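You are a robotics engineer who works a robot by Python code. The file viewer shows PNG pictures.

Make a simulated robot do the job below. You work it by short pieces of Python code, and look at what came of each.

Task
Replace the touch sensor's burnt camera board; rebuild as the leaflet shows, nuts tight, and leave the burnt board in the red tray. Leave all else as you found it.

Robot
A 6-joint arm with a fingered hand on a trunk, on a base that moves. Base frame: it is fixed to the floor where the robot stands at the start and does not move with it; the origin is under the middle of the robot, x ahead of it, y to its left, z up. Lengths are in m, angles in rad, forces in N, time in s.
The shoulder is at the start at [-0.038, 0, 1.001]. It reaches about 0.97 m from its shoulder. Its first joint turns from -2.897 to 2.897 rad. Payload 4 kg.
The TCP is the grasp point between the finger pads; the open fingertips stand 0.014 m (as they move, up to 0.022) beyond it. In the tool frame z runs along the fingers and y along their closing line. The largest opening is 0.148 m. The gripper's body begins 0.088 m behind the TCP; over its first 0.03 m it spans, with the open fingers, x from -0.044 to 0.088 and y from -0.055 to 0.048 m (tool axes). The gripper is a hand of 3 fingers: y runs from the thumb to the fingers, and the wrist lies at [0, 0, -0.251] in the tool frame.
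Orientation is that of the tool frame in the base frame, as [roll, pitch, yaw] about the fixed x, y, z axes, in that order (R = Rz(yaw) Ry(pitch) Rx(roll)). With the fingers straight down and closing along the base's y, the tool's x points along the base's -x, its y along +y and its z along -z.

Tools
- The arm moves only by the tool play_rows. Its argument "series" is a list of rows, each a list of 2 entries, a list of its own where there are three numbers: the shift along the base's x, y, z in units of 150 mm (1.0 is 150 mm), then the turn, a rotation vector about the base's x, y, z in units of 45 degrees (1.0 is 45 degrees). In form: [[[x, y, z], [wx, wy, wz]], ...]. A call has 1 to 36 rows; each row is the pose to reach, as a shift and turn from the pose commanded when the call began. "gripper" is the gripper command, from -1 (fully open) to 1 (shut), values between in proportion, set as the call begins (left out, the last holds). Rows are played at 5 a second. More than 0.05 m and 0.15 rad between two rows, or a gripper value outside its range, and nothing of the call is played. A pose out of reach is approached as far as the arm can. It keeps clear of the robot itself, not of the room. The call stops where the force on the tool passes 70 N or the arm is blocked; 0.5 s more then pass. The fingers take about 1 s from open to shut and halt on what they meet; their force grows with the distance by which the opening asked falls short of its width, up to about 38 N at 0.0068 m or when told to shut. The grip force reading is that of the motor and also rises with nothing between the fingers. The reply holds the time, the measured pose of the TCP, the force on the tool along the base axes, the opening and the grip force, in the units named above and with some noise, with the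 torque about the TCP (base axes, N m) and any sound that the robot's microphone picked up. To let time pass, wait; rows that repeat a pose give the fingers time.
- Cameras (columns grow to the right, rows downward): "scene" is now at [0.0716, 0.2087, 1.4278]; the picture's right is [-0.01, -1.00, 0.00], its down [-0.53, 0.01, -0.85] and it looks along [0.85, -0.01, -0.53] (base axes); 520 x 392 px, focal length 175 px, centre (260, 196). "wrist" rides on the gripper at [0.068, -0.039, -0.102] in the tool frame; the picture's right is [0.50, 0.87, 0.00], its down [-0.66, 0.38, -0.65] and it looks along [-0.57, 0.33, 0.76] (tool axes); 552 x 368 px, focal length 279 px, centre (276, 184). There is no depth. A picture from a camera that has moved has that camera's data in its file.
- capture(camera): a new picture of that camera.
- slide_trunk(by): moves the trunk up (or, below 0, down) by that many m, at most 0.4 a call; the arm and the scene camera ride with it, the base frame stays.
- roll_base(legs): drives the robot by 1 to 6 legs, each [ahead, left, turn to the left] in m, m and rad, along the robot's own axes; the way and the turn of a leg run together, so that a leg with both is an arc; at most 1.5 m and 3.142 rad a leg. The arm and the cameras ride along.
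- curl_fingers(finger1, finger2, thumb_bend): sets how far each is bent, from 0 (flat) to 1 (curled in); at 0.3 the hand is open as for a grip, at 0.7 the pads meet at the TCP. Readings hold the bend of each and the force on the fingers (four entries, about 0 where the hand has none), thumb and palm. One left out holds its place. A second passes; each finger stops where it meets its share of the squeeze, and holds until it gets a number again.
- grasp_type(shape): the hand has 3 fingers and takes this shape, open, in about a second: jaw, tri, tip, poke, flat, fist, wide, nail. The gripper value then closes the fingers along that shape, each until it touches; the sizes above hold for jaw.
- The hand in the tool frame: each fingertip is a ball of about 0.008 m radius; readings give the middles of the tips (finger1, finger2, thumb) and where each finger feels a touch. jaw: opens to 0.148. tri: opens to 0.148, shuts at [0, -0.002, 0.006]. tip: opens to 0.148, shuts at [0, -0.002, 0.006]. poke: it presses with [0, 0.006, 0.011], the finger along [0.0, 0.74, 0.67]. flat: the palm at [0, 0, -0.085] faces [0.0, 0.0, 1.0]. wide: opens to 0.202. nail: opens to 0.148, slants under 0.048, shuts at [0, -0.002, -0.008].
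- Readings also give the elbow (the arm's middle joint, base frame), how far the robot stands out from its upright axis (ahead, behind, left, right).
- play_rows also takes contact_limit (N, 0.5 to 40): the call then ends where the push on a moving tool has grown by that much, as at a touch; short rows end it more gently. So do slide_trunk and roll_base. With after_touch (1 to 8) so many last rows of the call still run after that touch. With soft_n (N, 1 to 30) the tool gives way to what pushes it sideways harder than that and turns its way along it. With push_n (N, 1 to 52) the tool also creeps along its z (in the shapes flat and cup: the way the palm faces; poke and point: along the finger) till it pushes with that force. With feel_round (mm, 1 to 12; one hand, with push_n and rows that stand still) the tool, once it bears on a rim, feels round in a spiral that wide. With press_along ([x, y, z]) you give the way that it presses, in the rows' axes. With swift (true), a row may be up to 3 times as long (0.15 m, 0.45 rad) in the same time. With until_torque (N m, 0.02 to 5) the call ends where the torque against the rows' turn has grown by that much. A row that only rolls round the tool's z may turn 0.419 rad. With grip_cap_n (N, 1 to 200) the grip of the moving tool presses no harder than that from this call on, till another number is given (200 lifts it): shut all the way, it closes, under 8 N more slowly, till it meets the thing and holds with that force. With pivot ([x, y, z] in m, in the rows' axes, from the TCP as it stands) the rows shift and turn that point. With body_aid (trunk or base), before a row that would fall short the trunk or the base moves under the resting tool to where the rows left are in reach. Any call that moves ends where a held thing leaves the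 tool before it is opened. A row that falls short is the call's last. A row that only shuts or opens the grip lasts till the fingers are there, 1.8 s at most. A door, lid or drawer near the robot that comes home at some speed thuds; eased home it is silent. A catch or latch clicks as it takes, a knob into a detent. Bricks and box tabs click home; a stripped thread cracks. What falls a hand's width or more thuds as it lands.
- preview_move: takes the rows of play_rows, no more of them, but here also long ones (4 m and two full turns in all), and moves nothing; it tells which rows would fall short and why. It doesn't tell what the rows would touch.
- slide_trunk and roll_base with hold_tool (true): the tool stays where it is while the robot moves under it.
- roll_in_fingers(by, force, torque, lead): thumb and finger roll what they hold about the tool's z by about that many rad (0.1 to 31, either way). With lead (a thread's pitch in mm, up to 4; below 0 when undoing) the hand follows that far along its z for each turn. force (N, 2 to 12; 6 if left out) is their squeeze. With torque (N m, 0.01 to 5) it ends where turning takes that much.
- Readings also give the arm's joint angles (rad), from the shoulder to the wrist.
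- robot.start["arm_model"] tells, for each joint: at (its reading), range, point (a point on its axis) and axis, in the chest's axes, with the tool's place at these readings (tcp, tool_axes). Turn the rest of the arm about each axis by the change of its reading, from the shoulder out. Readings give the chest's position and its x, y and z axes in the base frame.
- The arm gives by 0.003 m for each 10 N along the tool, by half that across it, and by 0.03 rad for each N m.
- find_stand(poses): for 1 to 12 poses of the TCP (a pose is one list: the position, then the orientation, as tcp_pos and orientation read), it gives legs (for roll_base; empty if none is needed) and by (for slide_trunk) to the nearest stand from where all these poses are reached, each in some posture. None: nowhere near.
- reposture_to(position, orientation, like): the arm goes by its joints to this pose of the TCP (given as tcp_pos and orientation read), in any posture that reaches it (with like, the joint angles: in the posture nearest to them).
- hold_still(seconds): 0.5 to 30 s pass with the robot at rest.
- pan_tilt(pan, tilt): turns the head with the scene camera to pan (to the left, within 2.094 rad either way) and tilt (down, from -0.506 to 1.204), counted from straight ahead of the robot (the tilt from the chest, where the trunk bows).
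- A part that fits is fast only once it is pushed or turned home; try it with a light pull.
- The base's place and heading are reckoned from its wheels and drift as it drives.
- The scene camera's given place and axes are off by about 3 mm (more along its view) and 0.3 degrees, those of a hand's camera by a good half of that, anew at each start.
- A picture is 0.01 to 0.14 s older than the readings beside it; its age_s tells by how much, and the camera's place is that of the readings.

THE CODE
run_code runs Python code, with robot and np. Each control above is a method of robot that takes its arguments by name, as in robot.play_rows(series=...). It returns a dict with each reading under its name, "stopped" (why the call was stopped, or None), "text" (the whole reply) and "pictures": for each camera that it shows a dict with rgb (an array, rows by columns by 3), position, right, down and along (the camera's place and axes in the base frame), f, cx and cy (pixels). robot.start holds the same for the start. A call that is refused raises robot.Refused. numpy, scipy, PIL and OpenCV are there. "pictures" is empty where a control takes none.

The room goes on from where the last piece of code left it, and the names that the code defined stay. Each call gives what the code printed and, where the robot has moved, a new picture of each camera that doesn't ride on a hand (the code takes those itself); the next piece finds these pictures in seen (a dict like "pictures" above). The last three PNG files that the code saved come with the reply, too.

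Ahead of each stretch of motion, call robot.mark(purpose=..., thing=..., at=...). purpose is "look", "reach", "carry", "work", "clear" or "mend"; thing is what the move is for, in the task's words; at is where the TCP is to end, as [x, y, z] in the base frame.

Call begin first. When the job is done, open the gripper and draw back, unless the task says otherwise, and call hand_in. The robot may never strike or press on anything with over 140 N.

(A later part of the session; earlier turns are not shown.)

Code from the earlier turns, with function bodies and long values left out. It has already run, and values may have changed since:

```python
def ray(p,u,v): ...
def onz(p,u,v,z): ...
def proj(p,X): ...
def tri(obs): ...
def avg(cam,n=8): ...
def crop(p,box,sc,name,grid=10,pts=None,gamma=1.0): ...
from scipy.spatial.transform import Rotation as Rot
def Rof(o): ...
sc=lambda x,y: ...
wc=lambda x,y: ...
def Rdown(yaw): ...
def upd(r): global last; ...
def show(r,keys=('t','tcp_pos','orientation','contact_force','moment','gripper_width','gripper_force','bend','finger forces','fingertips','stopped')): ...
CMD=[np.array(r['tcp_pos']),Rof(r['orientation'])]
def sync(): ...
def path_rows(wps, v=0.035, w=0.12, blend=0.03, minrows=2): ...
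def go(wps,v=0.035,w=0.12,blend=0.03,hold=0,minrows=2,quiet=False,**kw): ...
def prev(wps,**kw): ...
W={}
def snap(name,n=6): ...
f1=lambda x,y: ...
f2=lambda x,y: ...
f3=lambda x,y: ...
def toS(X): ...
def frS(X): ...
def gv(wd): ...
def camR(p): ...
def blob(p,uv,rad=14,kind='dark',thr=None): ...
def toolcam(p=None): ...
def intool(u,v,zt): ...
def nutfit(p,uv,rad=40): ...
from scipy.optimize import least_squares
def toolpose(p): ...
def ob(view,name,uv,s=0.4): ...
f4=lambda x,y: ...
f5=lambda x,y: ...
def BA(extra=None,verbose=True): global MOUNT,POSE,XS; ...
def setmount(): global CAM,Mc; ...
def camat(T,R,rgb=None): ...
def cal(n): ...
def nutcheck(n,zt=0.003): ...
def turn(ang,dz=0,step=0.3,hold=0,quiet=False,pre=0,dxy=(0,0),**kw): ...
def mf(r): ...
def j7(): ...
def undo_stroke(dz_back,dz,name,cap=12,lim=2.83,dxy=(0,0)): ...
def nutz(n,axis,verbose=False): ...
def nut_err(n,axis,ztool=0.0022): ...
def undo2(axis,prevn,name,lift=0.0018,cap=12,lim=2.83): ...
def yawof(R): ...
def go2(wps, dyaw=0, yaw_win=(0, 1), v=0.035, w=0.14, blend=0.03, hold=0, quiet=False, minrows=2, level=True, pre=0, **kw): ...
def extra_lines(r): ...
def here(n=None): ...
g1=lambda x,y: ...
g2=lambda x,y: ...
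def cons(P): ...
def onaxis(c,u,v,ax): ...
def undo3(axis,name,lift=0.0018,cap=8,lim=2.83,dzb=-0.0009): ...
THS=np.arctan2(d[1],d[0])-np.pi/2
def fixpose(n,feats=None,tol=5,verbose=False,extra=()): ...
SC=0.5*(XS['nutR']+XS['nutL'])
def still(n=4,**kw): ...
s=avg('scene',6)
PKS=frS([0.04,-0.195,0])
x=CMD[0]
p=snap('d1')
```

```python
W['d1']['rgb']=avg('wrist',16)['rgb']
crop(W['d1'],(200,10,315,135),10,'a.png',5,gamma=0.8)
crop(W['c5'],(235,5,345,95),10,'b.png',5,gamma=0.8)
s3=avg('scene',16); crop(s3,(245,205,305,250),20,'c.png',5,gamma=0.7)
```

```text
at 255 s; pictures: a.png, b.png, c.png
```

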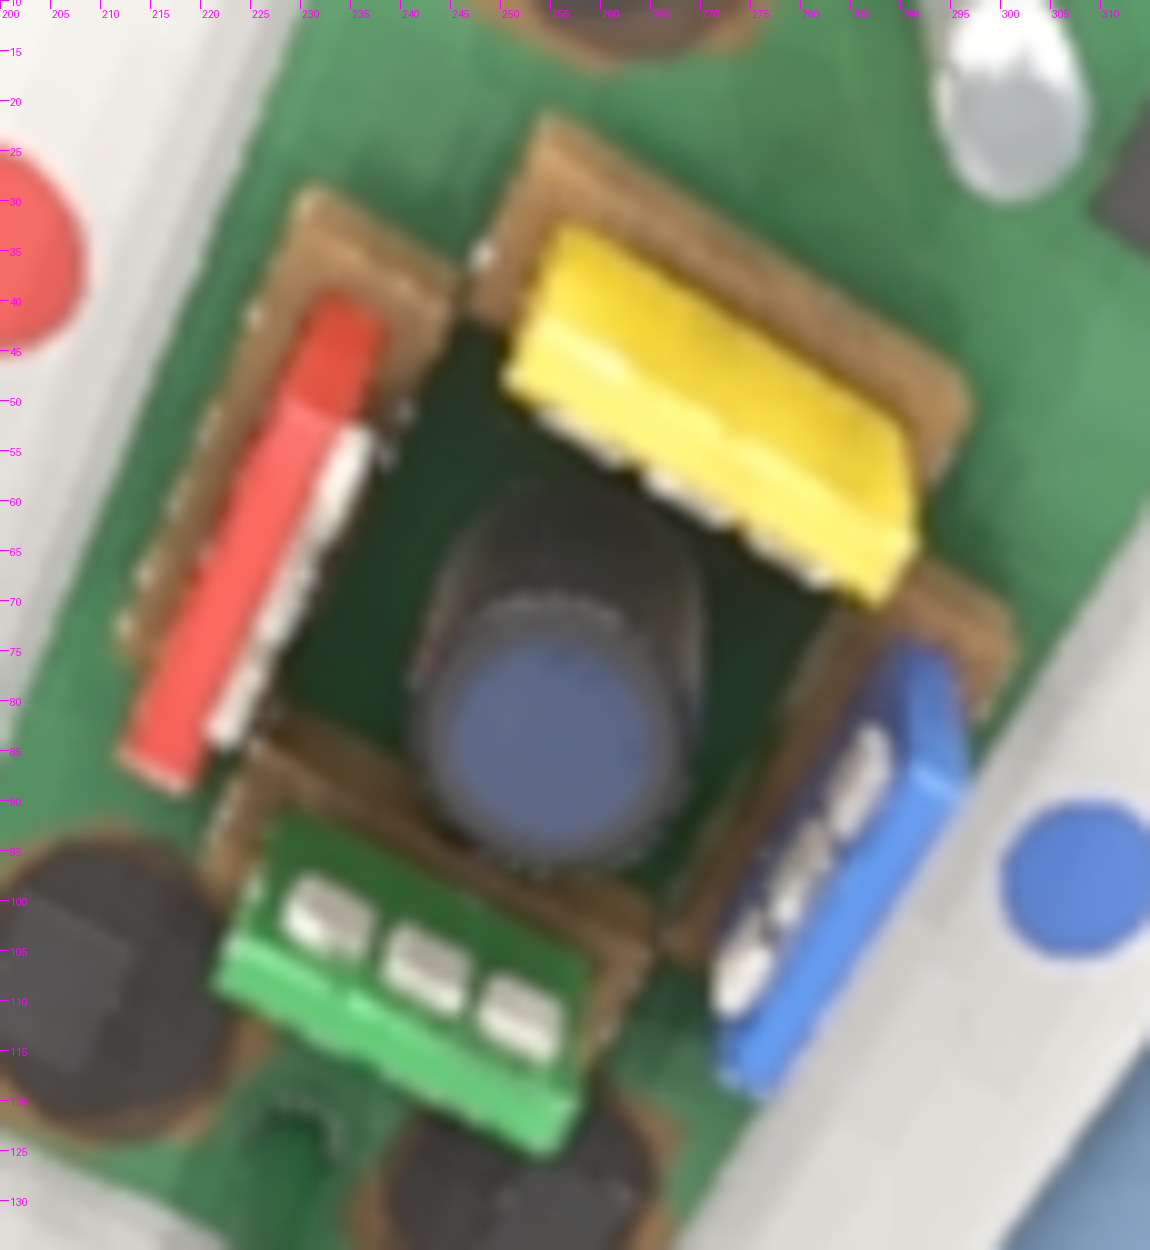

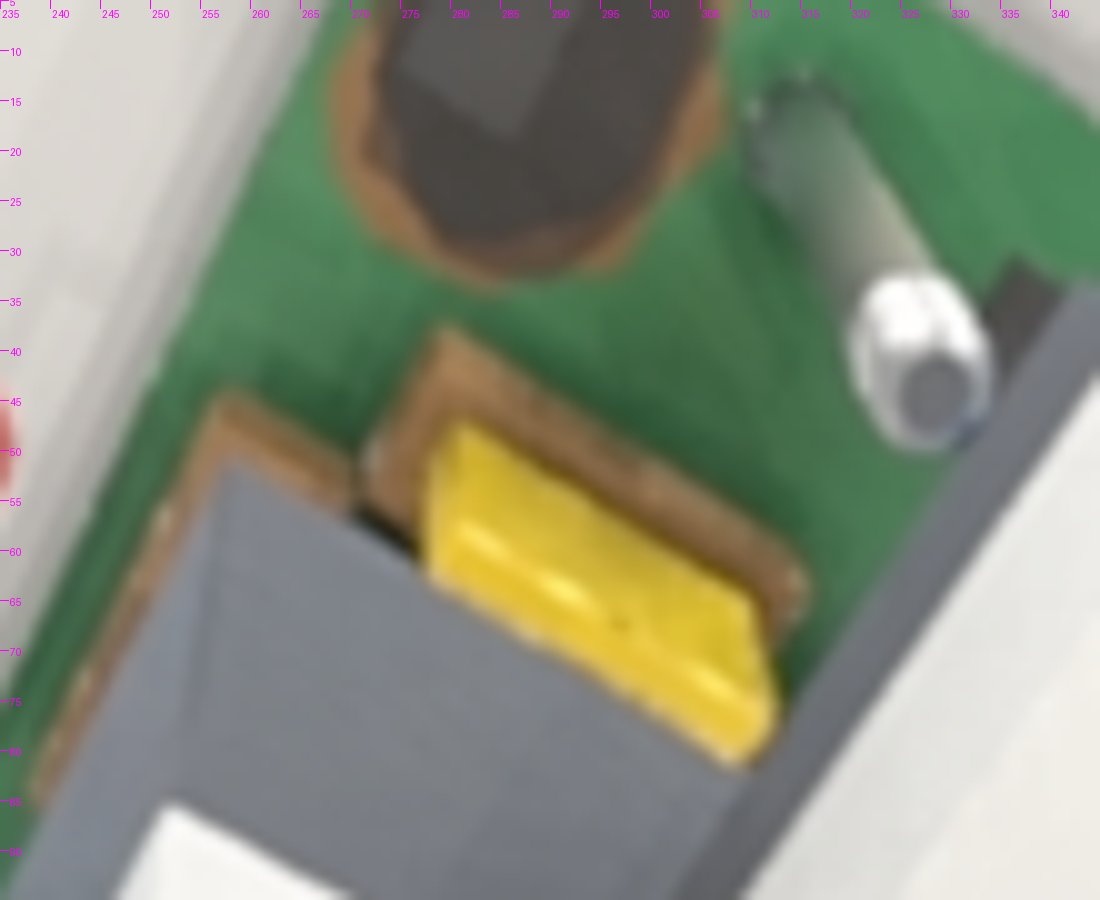

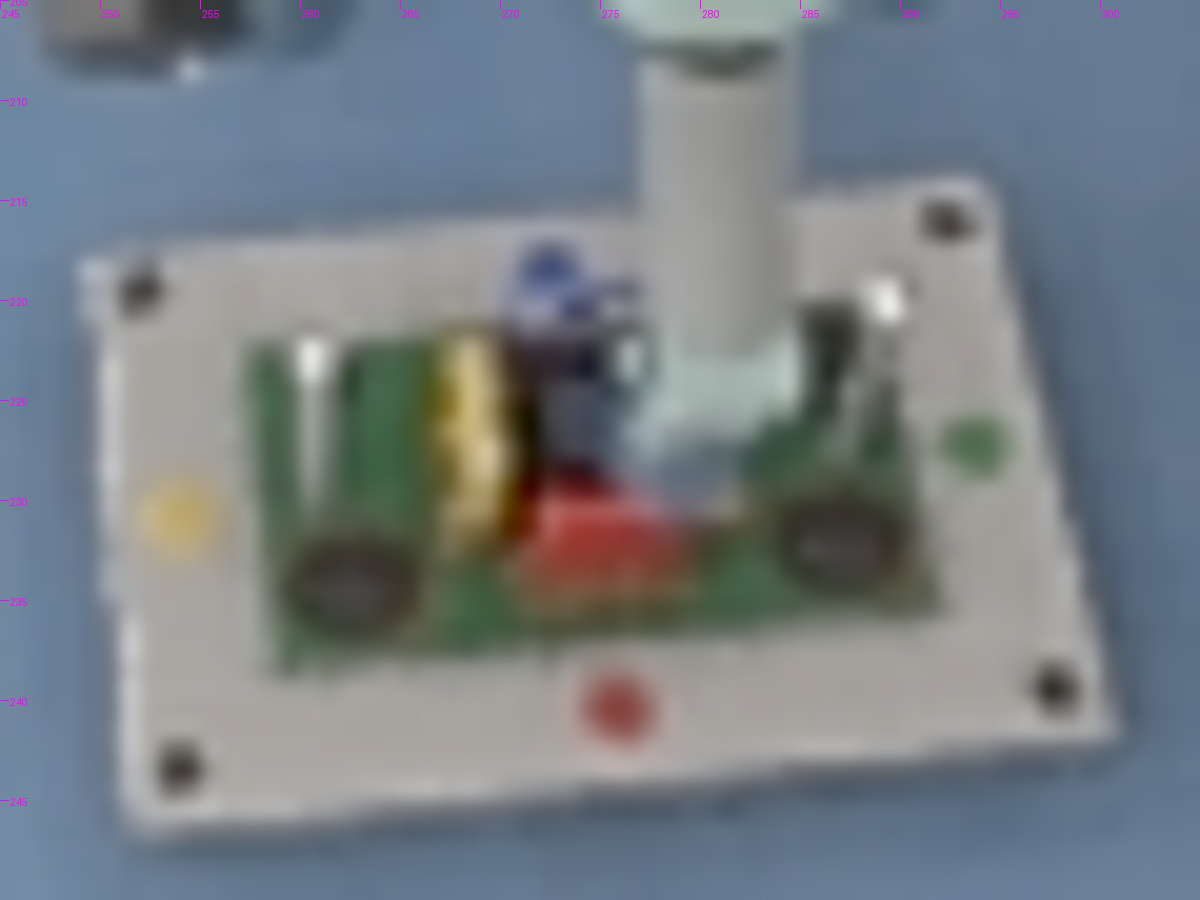

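```python
RB=Rot.from_euler('z',THS)
def toB(X): return RB.inv().apply(np.array(X)-SC)
def frB(X): return RB.apply(np.array(X,float))+SC
c=cal('d1'); h1=lambda x,y:(200+x/10,10+y/10)
print('lens top',toB(onaxis(c,*h1(552,740),SC)),[toB(onz(c,*h1(552,740),z)) for z in(0.845,0.85,0.855)])
top=dict(red=[(283,398),(340,425),(183,795),(120,757)],yellow=[(531,322),(918,545),(880,605),(503,378)],blue=[(917,770),(970,795),(768,1103),(718,1078)],green=[(235,940),(578,1108),(548,1160),(213,990)])
for z in(0.848,0.852,0.856):
    P={k:np.array([toB(onz(c,*h1(*uv),z)) for uv in v]) for k,v in top.items()}
    print(z,'centre',np.mean([v.mean(0) for v in P.values()],0)*1000,{k:(v.mean(0)[:2]*1000).round(1) for k,v in P.items()})
for k,v in top.items(): print(k,np.array([toB(onz(c,*h1(*uv),0.852)) for uv in v])[:,:2].ravel()*1000)
sock=[(470,305),(535,170),(975,405),(452,290),(295,240),(120,640),(1018,655),(665,945),(655,950),(250,775),(205,870)]
for z in(0.825,0.828,0.831): print(z,[(toB(onz(c,*h1(*uv),z))[:2]*1000).round(1).tolist() for uv in sock])
base=[(565,222),(903,422),(325,292),(385,322),(278,815),(590,960),(905,640),(945,655)]
for z in(0.825,0.828,0.831): print(z,[(toB(onz(c,*h1(*uv),z))[:2]*1000).round(1).tolist() for uv in base])
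print('lens dia',np.linalg.norm(onz(c,*h1(410,735),0.845)-onz(c,*h1(695,745),0.845)))
print('lamps',[toB(onz(c,*h1(*uv),0.848))*1000 for uv in[(345,440),(225,735),(283,915),(545,1062)]])
```

```text
lens top [0.0001 0.     0.8401] [array([-0.0005,  0.0019,  0.845 ]), array([-0.0012,  0.0037,  0.85  ]), array([-0.0018,  0.0056,  0.855 ])]
0.848 centre [ -0.1807   0.654  848.    ] {'red': array([-20.9,   0.8]), 'yellow': array([-0.2, 21.4]), 'blue': array([20.6,  0.6]), 'green': array([ -0.3, -20.1])}
0.852 centre [ -0.7081   2.2048 852.    ] {'red': array([-20.9,   2.3]), 'yellow': array([-0.8, 22.4]), 'blue': array([19.6,  2.2]), 'green': array([ -0.8, -18.1])}
0.856 centre [ -1.2355   3.7557 856.    ] {'red': array([-20.9,   3.9]), 'yellow': array([-1.3, 23.5]), 'blue': array([18.6,  3.7]), 'green': array([ -1.3, -16. ])}
red [-22.559   13.7898 -19.3223  14.0804 -18.8193  -9.4125 -22.8943  -9.1378]
yellow [-12.6698  23.878   11.2303  24.5046  11.1156  20.6507 -12.7165  20.6524]
blue [17.9878 13.6569 21.5038 13.9556 21.2776 -9.4526 17.6483 -9.5293]
green [-12.5676 -16.3064  10.9309 -15.86    10.9775 -20.1473 -12.4532 -20.0451]
0.825 [[-14.8, 16.0], [-14.7, 24.6], [15.4, 26.8], [-16.1, 16.2], [-25.7, 13.9], [-26.0, -14.1], [26.4, 15.1], [15.8, -14.8], [15.4, -15.5], [-14.8, -18.2], [-14.9, -26.1]]
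0.828 [[-14.9, 16.8], [-14.8, 25.3], [14.8, 27.4], [-16.2, 17.0], [-25.6, 14.7], [-25.9, -12.8], [25.6, 15.9], [15.2, -13.5], [14.8, -14.2], [-15.0, -16.9], [-15.0, -24.6]]
0.831 [[-15.0, 17.6], [-14.9, 25.9], [14.2, 28.0], [-16.3, 17.8], [-25.5, 15.5], [-25.8, -11.6], [24.8, 16.7], [14.6, -12.2], [14.2, -12.9], [-15.1, -15.6], [-15.1, -23.2]]
0.825 [[-11.9, 23.1], [12.0, 23.7], [-22.9, 12.2], [-19.0, 12.5], [-12.0, -19.8], [11.7, -18.5], [19.3, 12.2], [22.1, 12.7]]
0.828 [[-12.0, 23.7], [11.4, 24.3], [-22.9, 13.0], [-19.0, 13.3], [-12.2, -18.5], [11.2, -17.1], [18.6, 13.0], [21.4, 13.5]]
0.831 [[-12.2, 24.4], [10.9, 25.0], [-22.9, 13.9], [-19.1, 14.2], [-12.4, -17.1], [10.6, -15.8], [18.0, 13.8], [20.7, 14.3]]
lens dia 0.017360755761405243
lamps [array([-18.6871,  12.2433, 848.    ]), array([-17.9741,  -6.5639, 848.    ]), array([-10.3907, -15.2762, 848.    ]), array([  8.3654, -16.0065, 848.    ])]
at 255 s; pictures: none, as the robot has not moved
```

```python
robot.mark(purpose='reach',thing='blue lamp board',at=list(frB([0.0112,0,0.8463])))
r=upd(robot.curl_fingers(finger1=0.595,finger2=0.595,thumb_bend=0.3)); show(r)
here('d1')
r=go2([frB([0.0112,0,0.88]),frB([0.0112,0,0.866])],dyaw=THS-np.pi/2-yawof(CMD[1]),v=0.015,hold=1)
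p=snap('d2',10); c=fixpose('d2',verbose=True); print(toB(POSE['d2'][0]))
def boardpts(ang,r=0.021,w=0.012,t=0.0018,z=0.8463):
    Rz=Rot.from_euler('z',ang); return [frB(Rz.apply([r+a*t,b*w,z])) for a in(-1,1) for b in(-1,1)]
crop(c,(190,30,370,220),6,'a.png',10,pts=sum([boardpts(a) for a in(0,np.pi/2,np.pi,-np.pi/2)],[])+[POSE['d2'][0]+POSE['d2'][1].apply(t) for t in p['tips']]+[frB([0,0,0.84])])
crop(p,(0,0,552,368),2,'b.png',20)
```

```text
t: 256.2 | tcp_pos: [0.9741, -0.0001, 0.9105] | orientation: [-3.139, -0.001, 1.685] | contact_force: [-0.3, 0.7, 0.0] | moment: [-0.03, -0.01, -0.03] | gripper_width: 0.0698 | gripper_force: 0.1 | bend: [0.54, 0.53, 0.47] | finger forces: [0.0, 0.1, 0.1, 0.1, 0.0, 0.0] | fingertips: [[0.0322, 0.0179, 0.007], [-0.0327, 0.0188, 0.0065], [0.0001, -0.0596, 0.0085]] | stopped: None
t: 257.9 | tcp_pos: [0.9669, 0.0004, 0.865] | orientation: [-3.139, -0.001, 1.685] | contact_force: [0.6, -0.5, -0.9] | moment: [-0.01, -0.01, 0.02] | gripper_width: 0.079 | gripper_force: 0.1 | bend: [0.59, 0.59, 0.34] | finger forces: [0.0, 0.0, 0.0, 0.0, 0.0, 0.1] | fingertips: [[0.0244, 0.0143, 0.0061], [-0.0243, 0.0137, 0.0058], [-0.0002, -0.0775, 0.0088]] | stopped: None
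  j7 0.438 F [ 0.6 -0.5 -0.9] []
  fix d2 ['sFR', 'sBL', 'red'] [-0.2316  0.3104 -0.0427 -0.1182  0.1808  0.4909] 0.3 [0.9668 0.0003 0.8653] [-3.1397 -0.0004  1.6873]
[ 0.0119 -0.0009  0.8653]
at 258 s; pictures: scene, a.png, b.png
```

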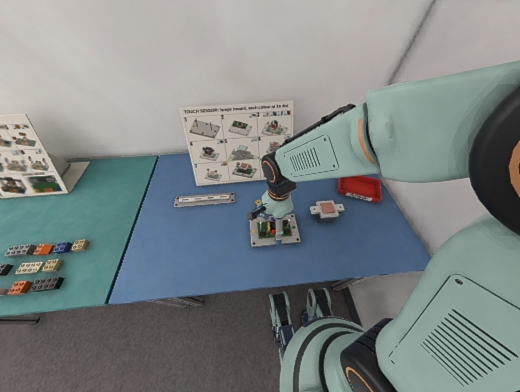

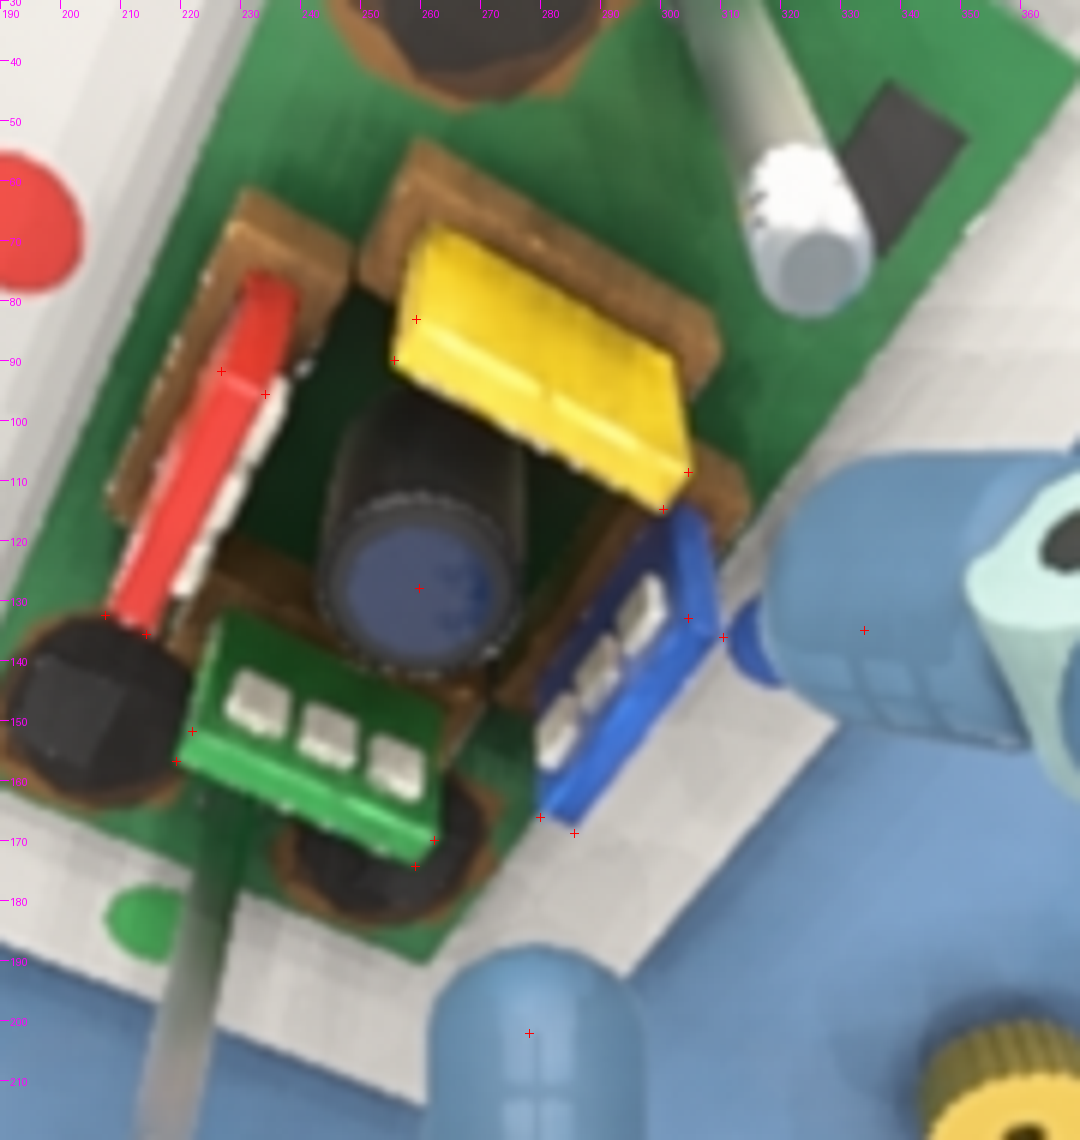

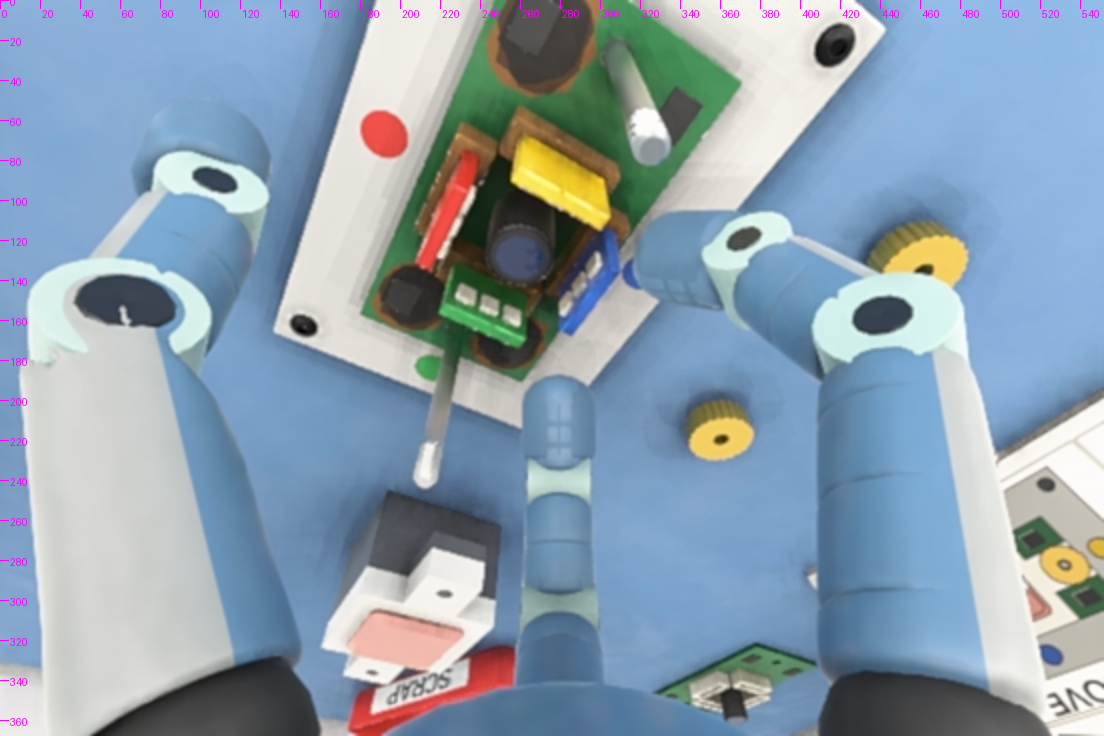

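```python
here('d2')
r=go2([frB([0.0112,0,0.860]),frB([0.0112,0,0.8463])],v=0.007,blend=0.006,hold=1,grip_cap_n=6)
p=snap('d3'); c=fixpose('d3',verbose=True); print(toB(POSE['d3'][0])); crop(c,(190,60,370,230),6,'b.png',10)
```

```text
t: 259.2 | tcp_pos: [0.9664, 0.0016, 0.8462] | orientation: [-3.139, -0.001, 1.685] | contact_force: [-0.3, 1.0, 0.0] | moment: [-0.01, 0.0, 0.03] | gripper_width: 0.0905 | gripper_force: 0.0 | bend: [0.59, 0.59, 0.31] | finger forces: [0.1, 0.0, 0.0, 0.1, 0.1, 0.1] | fingertips: [[0.0244, 0.0143, 0.0061], [-0.0243, 0.0137, 0.0058], [-0.0005, -0.0882, 0.0035]] | stopped: None
  j7 0.449 F [-0.3  1.   0. ] []
  fix d3 ['sFR', 'sBL', 'red'] [-0.6751  0.0329  0.1333 -0.2987  0.3534  0.7307] 0.3 [0.9656 0.0015 0.8465] [-3.139   0.0002  1.6873]
[0.0109 0.0004 0.8465]
at 259 s; pictures: scene, b.png
```

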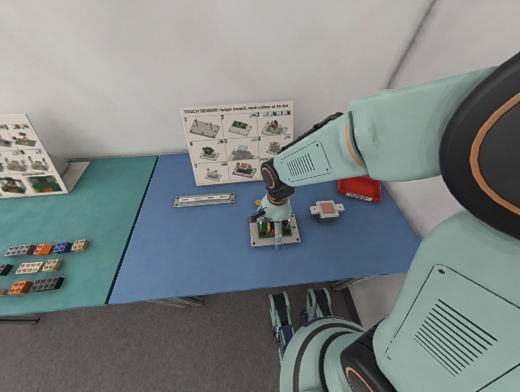

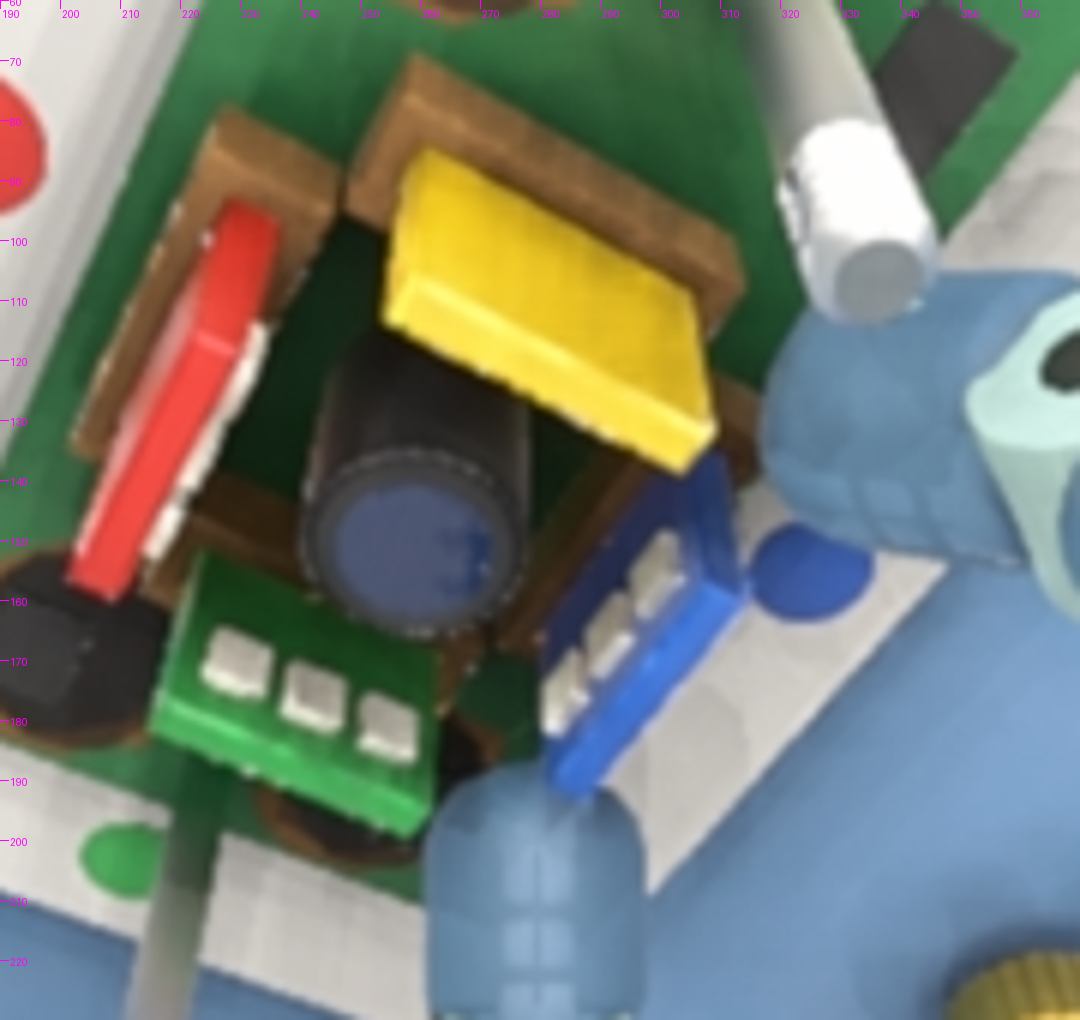

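```python
r=upd(robot.curl_fingers(finger1=0.655,finger2=0.655)); show(r); print(extra_lines(r))
p=snap('d4'); c=fixpose('d4',verbose=True); crop(c,(190,60,370,230),6,'b.png',10)
```

```text
t: 260.5 | tcp_pos: [0.9665, 0.0015, 0.8463] | orientation: [-3.139, -0.001, 1.685] | contact_force: [0.7, 0.0, -0.7] | moment: [0.01, 0.0, -0.04] | gripper_width: 0.0863 | gripper_force: 0.2 | bend: [0.62, 0.62, 0.31] | finger forces: [0.2, 0.5, 0.0, 0.1, 0.0, 0.0] | fingertips: [[0.0203, 0.0115, 0.0062], [-0.0194, 0.0112, 0.0072], [-0.0005, -0.0882, 0.0035]] | stopped: None
['touch: [-, [-0.0118, 0.0127, 0.0078], -]']
  fix d4 ['sFR', 'sBL', 'red'] [-0.7254  0.0614  0.1272 -0.2677  0.3543  0.6577] 0.3 [0.9656 0.0014 0.8466] [-3.1391  0.0002  1.6871]
at 260 s; pictures: scene, b.png
```

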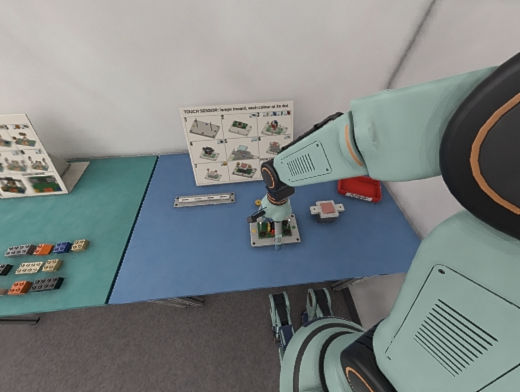

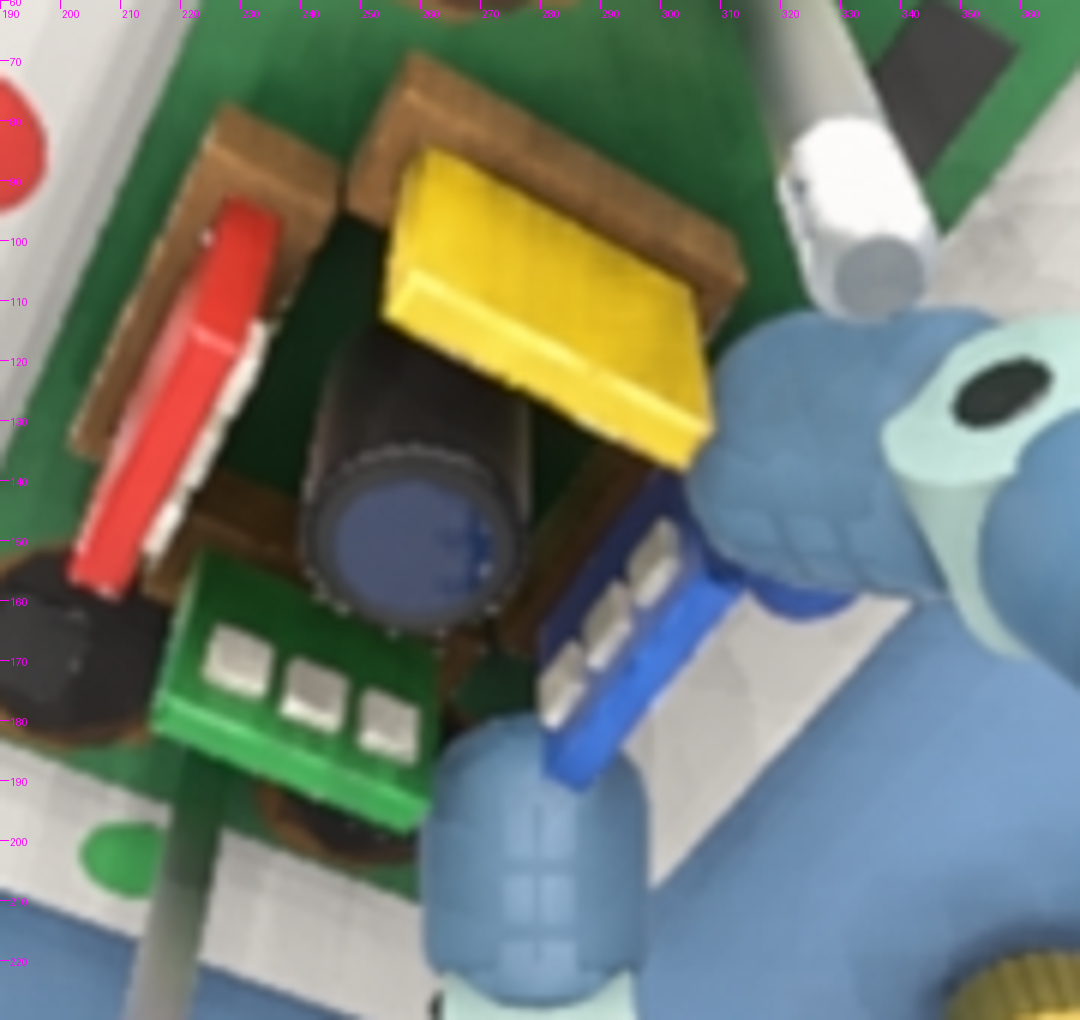

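```python
r=upd(robot.hold_still(seconds=1.0)); show(r); print(mf(r),extra_lines(r))
p=snap('d4'); c=fixpose('d4',verbose=True); crop(c,(190,60,370,230),6,'b.png',10)
```

```text
t: 261.5 | tcp_pos: [0.9665, 0.0016, 0.8466] | orientation: [-3.139, -0.001, 1.685] | contact_force: [-0.1, -0.3, 0.9] | moment: [0.0, 0.02, -0.01] | gripper_width: 0.0845 | gripper_force: 3.6 | bend: [0.63, 0.62, 0.31] | finger forces: [3.4, 3.3, 0.0, 0.1, 0.0, 0.0] | fingertips: [[0.0165, 0.0098, 0.0074], [-0.0201, 0.0111, 0.008], [-0.0005, -0.0882, 0.0035]] | stopped: None
[0.16 0.05 0.76] ['touch: [[0.011, 0.01, 0.0085], [-0.0135, 0.011, 0.0079], -]']
  fix d4 ['sFR', 'sBL', 'red'] [-0.6748  0.11    0.0965 -0.234   0.329   0.6349] 0.3 [0.9657 0.0016 0.8469] [-3.1392  0.0002  1.6871]
at 261 s; pictures: scene, b.png
```

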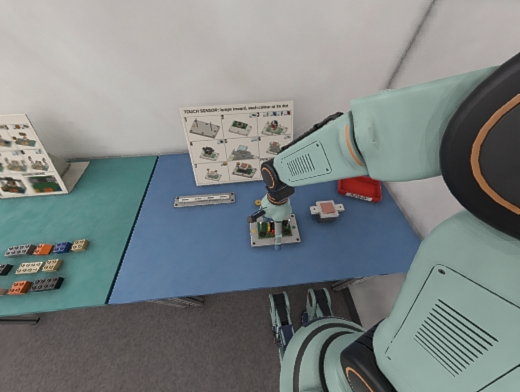

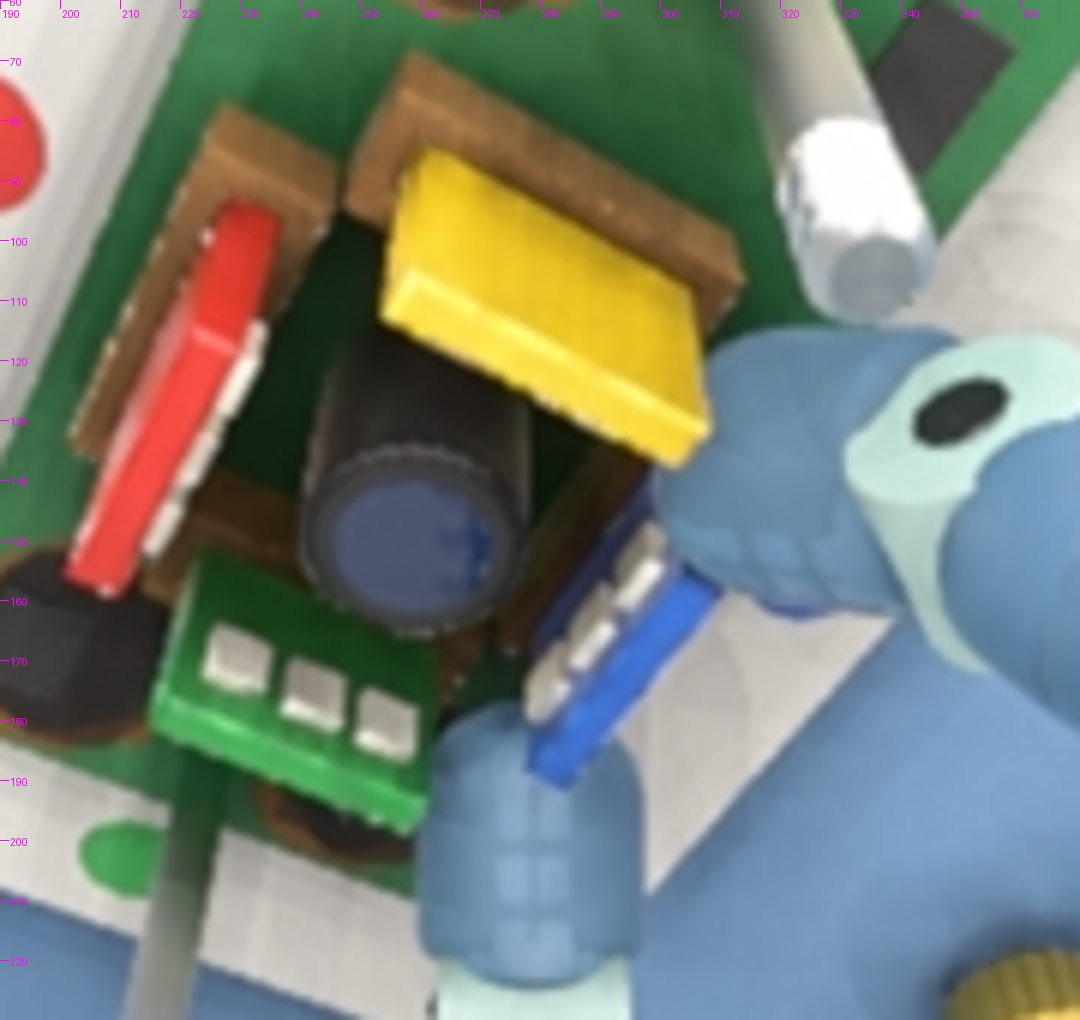

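```python
here('d4')
robot.mark(purpose='work',thing='blue lamp board',at=list(frB([0.013,0,0.86])))
o=RB.apply([0.0017,0,0])
r=go2([CMD[0]+o+[0,0,0.0005],CMD[0]+o+[0,0,0.006]],v=0.0015,blend=0.001,contact_limit=5,hold=2)
p=snap('d5'); c=fixpose('d5',verbose=True); crop(c,(190,60,370,230),6,'b.png',10)
```

```text
t: 263.2 | tcp_pos: [0.968, 0.0017, 0.8517] | orientation: [-3.139, -0.001, 1.685] | contact_force: [0.8, 0.2, 0.9] | moment: [-0.01, -0.03, -0.03] | gripper_width: 0.0845 | gripper_force: 2.8 | bend: [0.64, 0.62, 0.31] | finger forces: [3.0, 3.1, 0.1, 0.1, 0.0, 0.0] | fingertips: [[0.0165, 0.0098, 0.0074], [-0.0201, 0.0111, 0.008], [-0.0005, -0.0882, 0.0035]] | stopped: None
  j7 0.445 F [-0.36 -0.29  0.48] ['touch: [[0.0113, 0.0108, 0.0072], [-0.0128, 0.0109, 0.0072], -]']
  fix d5 ['sFR', 'sBL', 'red'] [-0.2619 -0.2123  0.8617 -0.2313  0.3089  0.3139] 0.3 [0.9675 0.0015 0.8524] [-3.1397  0.0007  1.6871]
at 263 s; pictures: scene, b.png
```

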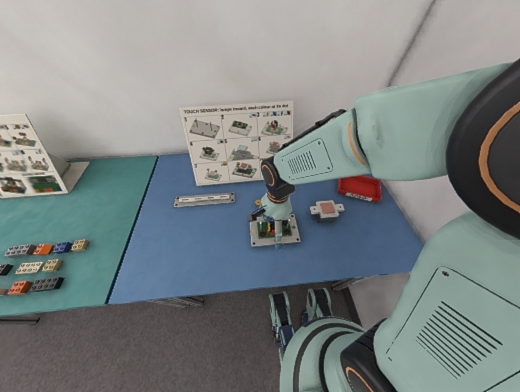

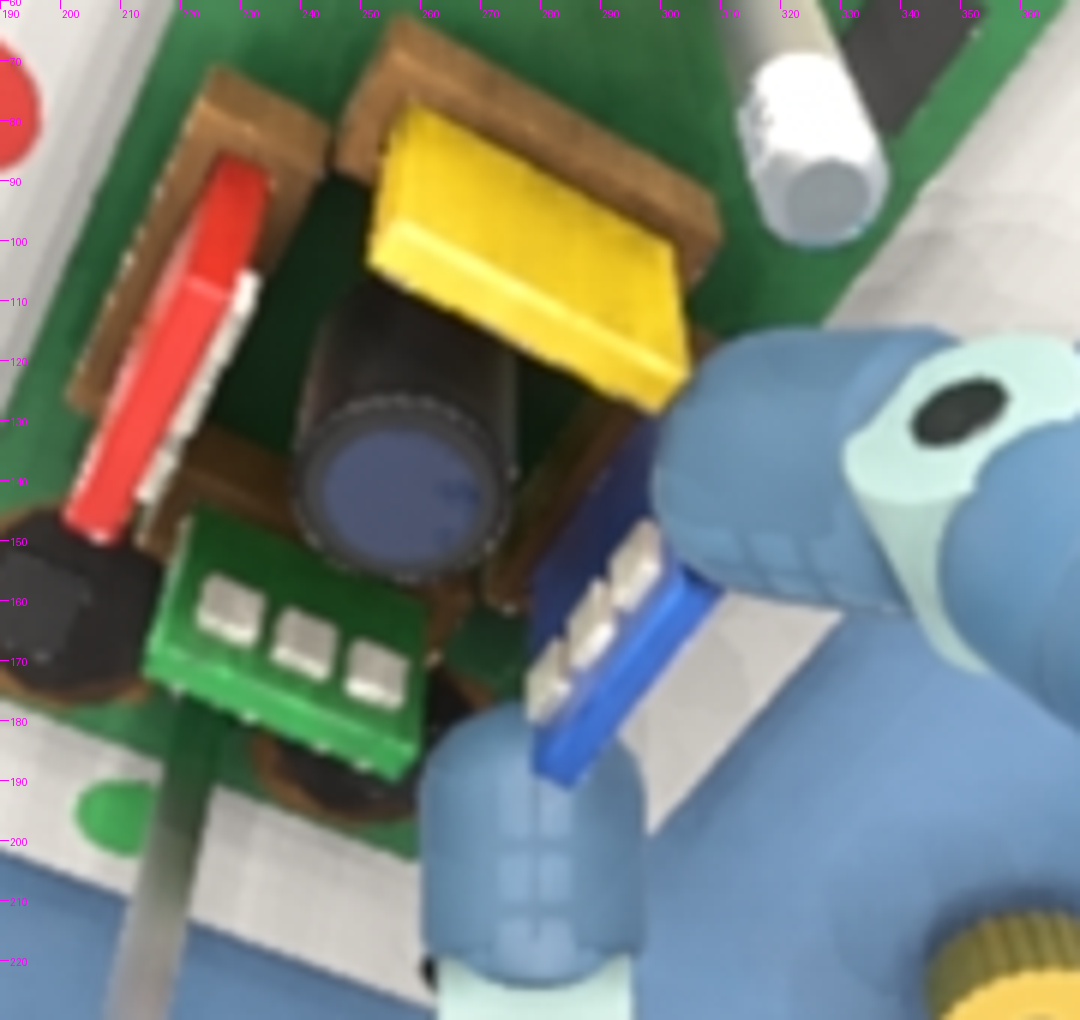

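```python
robot.mark(purpose='carry',thing='blue lamp board',at=list(frB([0.013,0,0.905])))
r=go2([CMD[0]+[0,0,0.053]],v=lambda s,L:np.where(s<0.008,0.004,0.015))
p=snap('d6',12); c=fixpose('d6',verbose=True); crop(c,(220,50,340,200),8,'b.png',5,gamma=0.7); crop(c,(0,0,552,368),2,'a.png',20)
```

```text
t: 264.9 | tcp_pos: [0.9681, 0.002, 0.9046] | orientation: [-3.14, 0.0, 1.687] | contact_force: [0.2, 0.4, 0.5] | moment: [0.03, 0.02, 0.03] | gripper_width: 0.0845 | gripper_force: 3.2 | bend: [0.64, 0.62, 0.31] | finger forces: [3.1, 3.1, 0.1, 0.0, 0.0, 0.0] | fingertips: [[0.0165, 0.0098, 0.0074], [-0.0201, 0.0111, 0.008], [-0.0005, -0.0882, 0.0035]] | stopped: None
  j7 0.433 F [0.2 0.4 0.5] ['touch: [[0.0109, 0.0099, 0.0069], [-0.0129, 0.0115, 0.0076], -]']
  fix d6 ['sFR', 'sBR', 'red'] [ 0.1397  0.2155  0.2483 -0.0542 -0.2675 -0.0096] 0.6 [0.9677 0.0018 0.9053] [-3.1406  0.0001  1.6885]
at 265 s; pictures: scene, b.png, a.png
```

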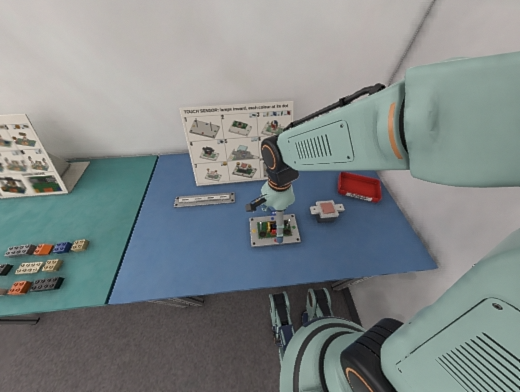

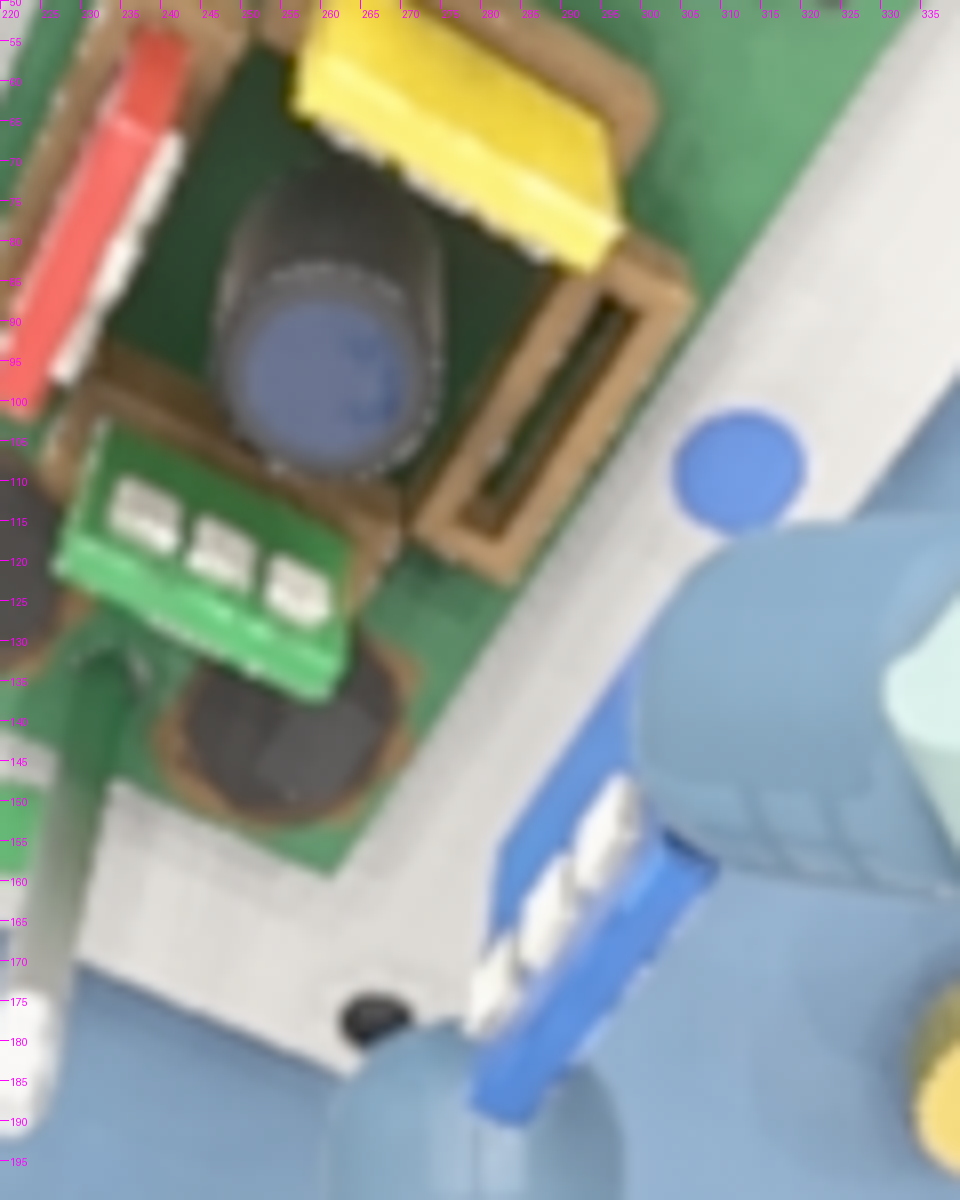

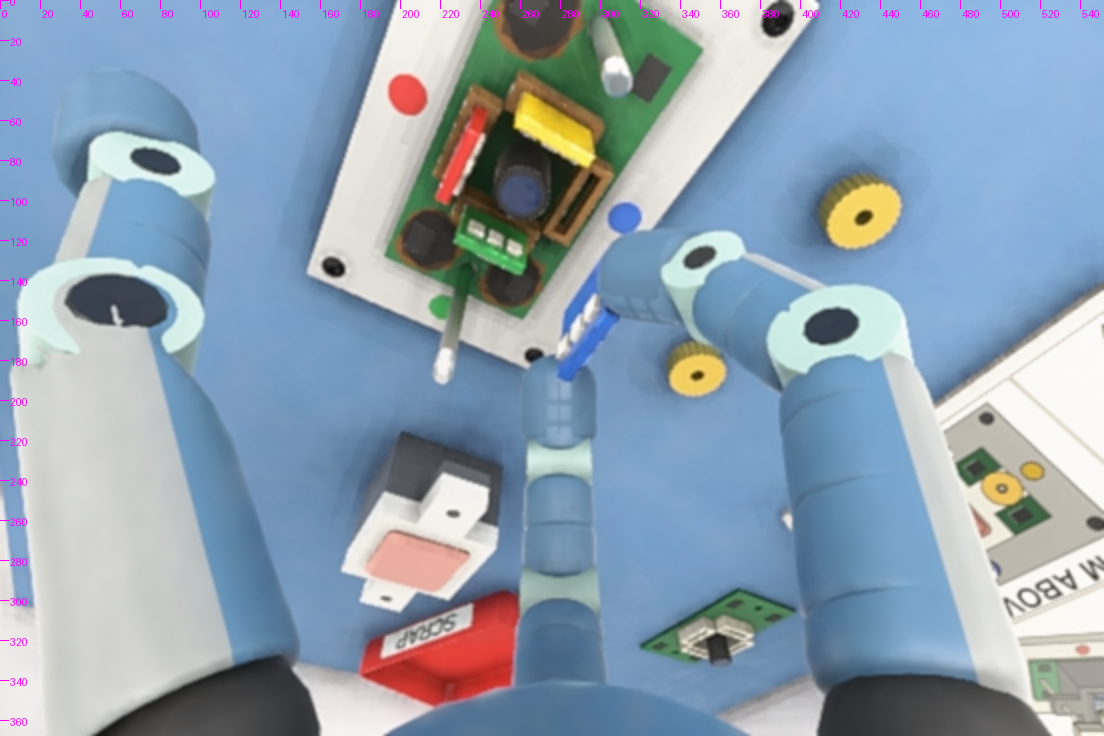

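```python
k1=lambda x,y:(220+x/8,50+y/8)
c=cal('d6')
print('slot',[(toB(onz(c,*k1(*uv),0.825))*1000).round(1) for uv in[(607,290),(640,312),(497,542),(460,520)]])
print('sock',[(toB(onz(c,*k1(*uv),0.825))*1000).round(1) for uv in[(697,297),(513,585),(413,528)]])
BW,BT,BH=0.0238,0.0036,0.030
def lampfit(pts,edge=(),hfree=False,verbose=True,x0=None):
    # pts: {(sx,sy,top):uv}; sx +1 near finger1, sy -1 = face toward thumb; origin: middle of the top face
    tc=toolcam()
    def P(x,sx,sy,top): return x[:3]+Rot.from_rotvec(x[3:6]).apply([sx*BW/2,sy*BT/2,0 if top else x[6]])
    x0=np.array([-0.001,0.0105,0.0008,0,0,0,BH]) if x0 is None else x0
    def res(x):
        o=[(proj(tc,P(x,*k))-np.array(uv))/0.5 for k,uv in pts.items()]
        for (ka,kb),uv in edge:
            a,b=proj(tc,P(x,*ka)),proj(tc,P(x,*kb)); d=(b-a)/np.linalg.norm(b-a); e=np.array(uv)-a; o.append([(d[0]*e[1]-d[1]*e[0])/0.4])
        o.append((x[:3]-x0[:3])/[0.002,0.002,0.001]); o.append(x[3:6]/[0.15,0.04,0.04]); o.append([(x[6]-BH)/(0.005 if hfree else 0.0001)])
        return np.concatenate(o)
    s=least_squares(res,x0,x_scale=[.001]*3+[.02]*3+[.001]); x=s.x
    bot=P(x,0,0,0)
    if verbose: print('top',x[:3]*1000,'rot deg',np.degrees(x[3:6]),'h',x[6],'bottom',bot*1000,'res',np.abs(s.fun).max().round(1))
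    return x,bot
xb,bot=lampfit({(1,-1,1):k1(668,835),(1,1,1):k1(718,870),(-1,1,1):k1(522,1128),(-1,-1,1):k1(470,1105),(-1,-1,0):k1(500,848)},[(((-1,-1,0),(1,-1,0)),k1(635,652))],hfree=True)
# rack, from the views that passed it
crop(W['b12'],(310,200,420,300),10,'a.png',5); crop(W['b11'],(310,230,420,330),10,'b.png',5); crop(W['a9'],(0,170,60,320),8,'c.png',5)
```

```text
slot [array([ 19.6,  12.4, 825. ]), array([ 23. ,  12.2, 825. ]), array([ 23.5, -11.9, 825. ]), array([ 19.6, -11.7, 825. ])]
sock [array([ 26.4,  15.7, 825. ]), array([ 27. , -14.9, 825. ]), array([ 16.3, -14.5, 825. ])]
top [-0.6586  8.4461  1.6663] rot deg [-4.639   2.1047 -2.136 ] h 0.028524591549838364 bottom [ 0.4307 10.7325 30.0782] res 1.1
at 265 s; pictures: a.png, b.png, c.png
```

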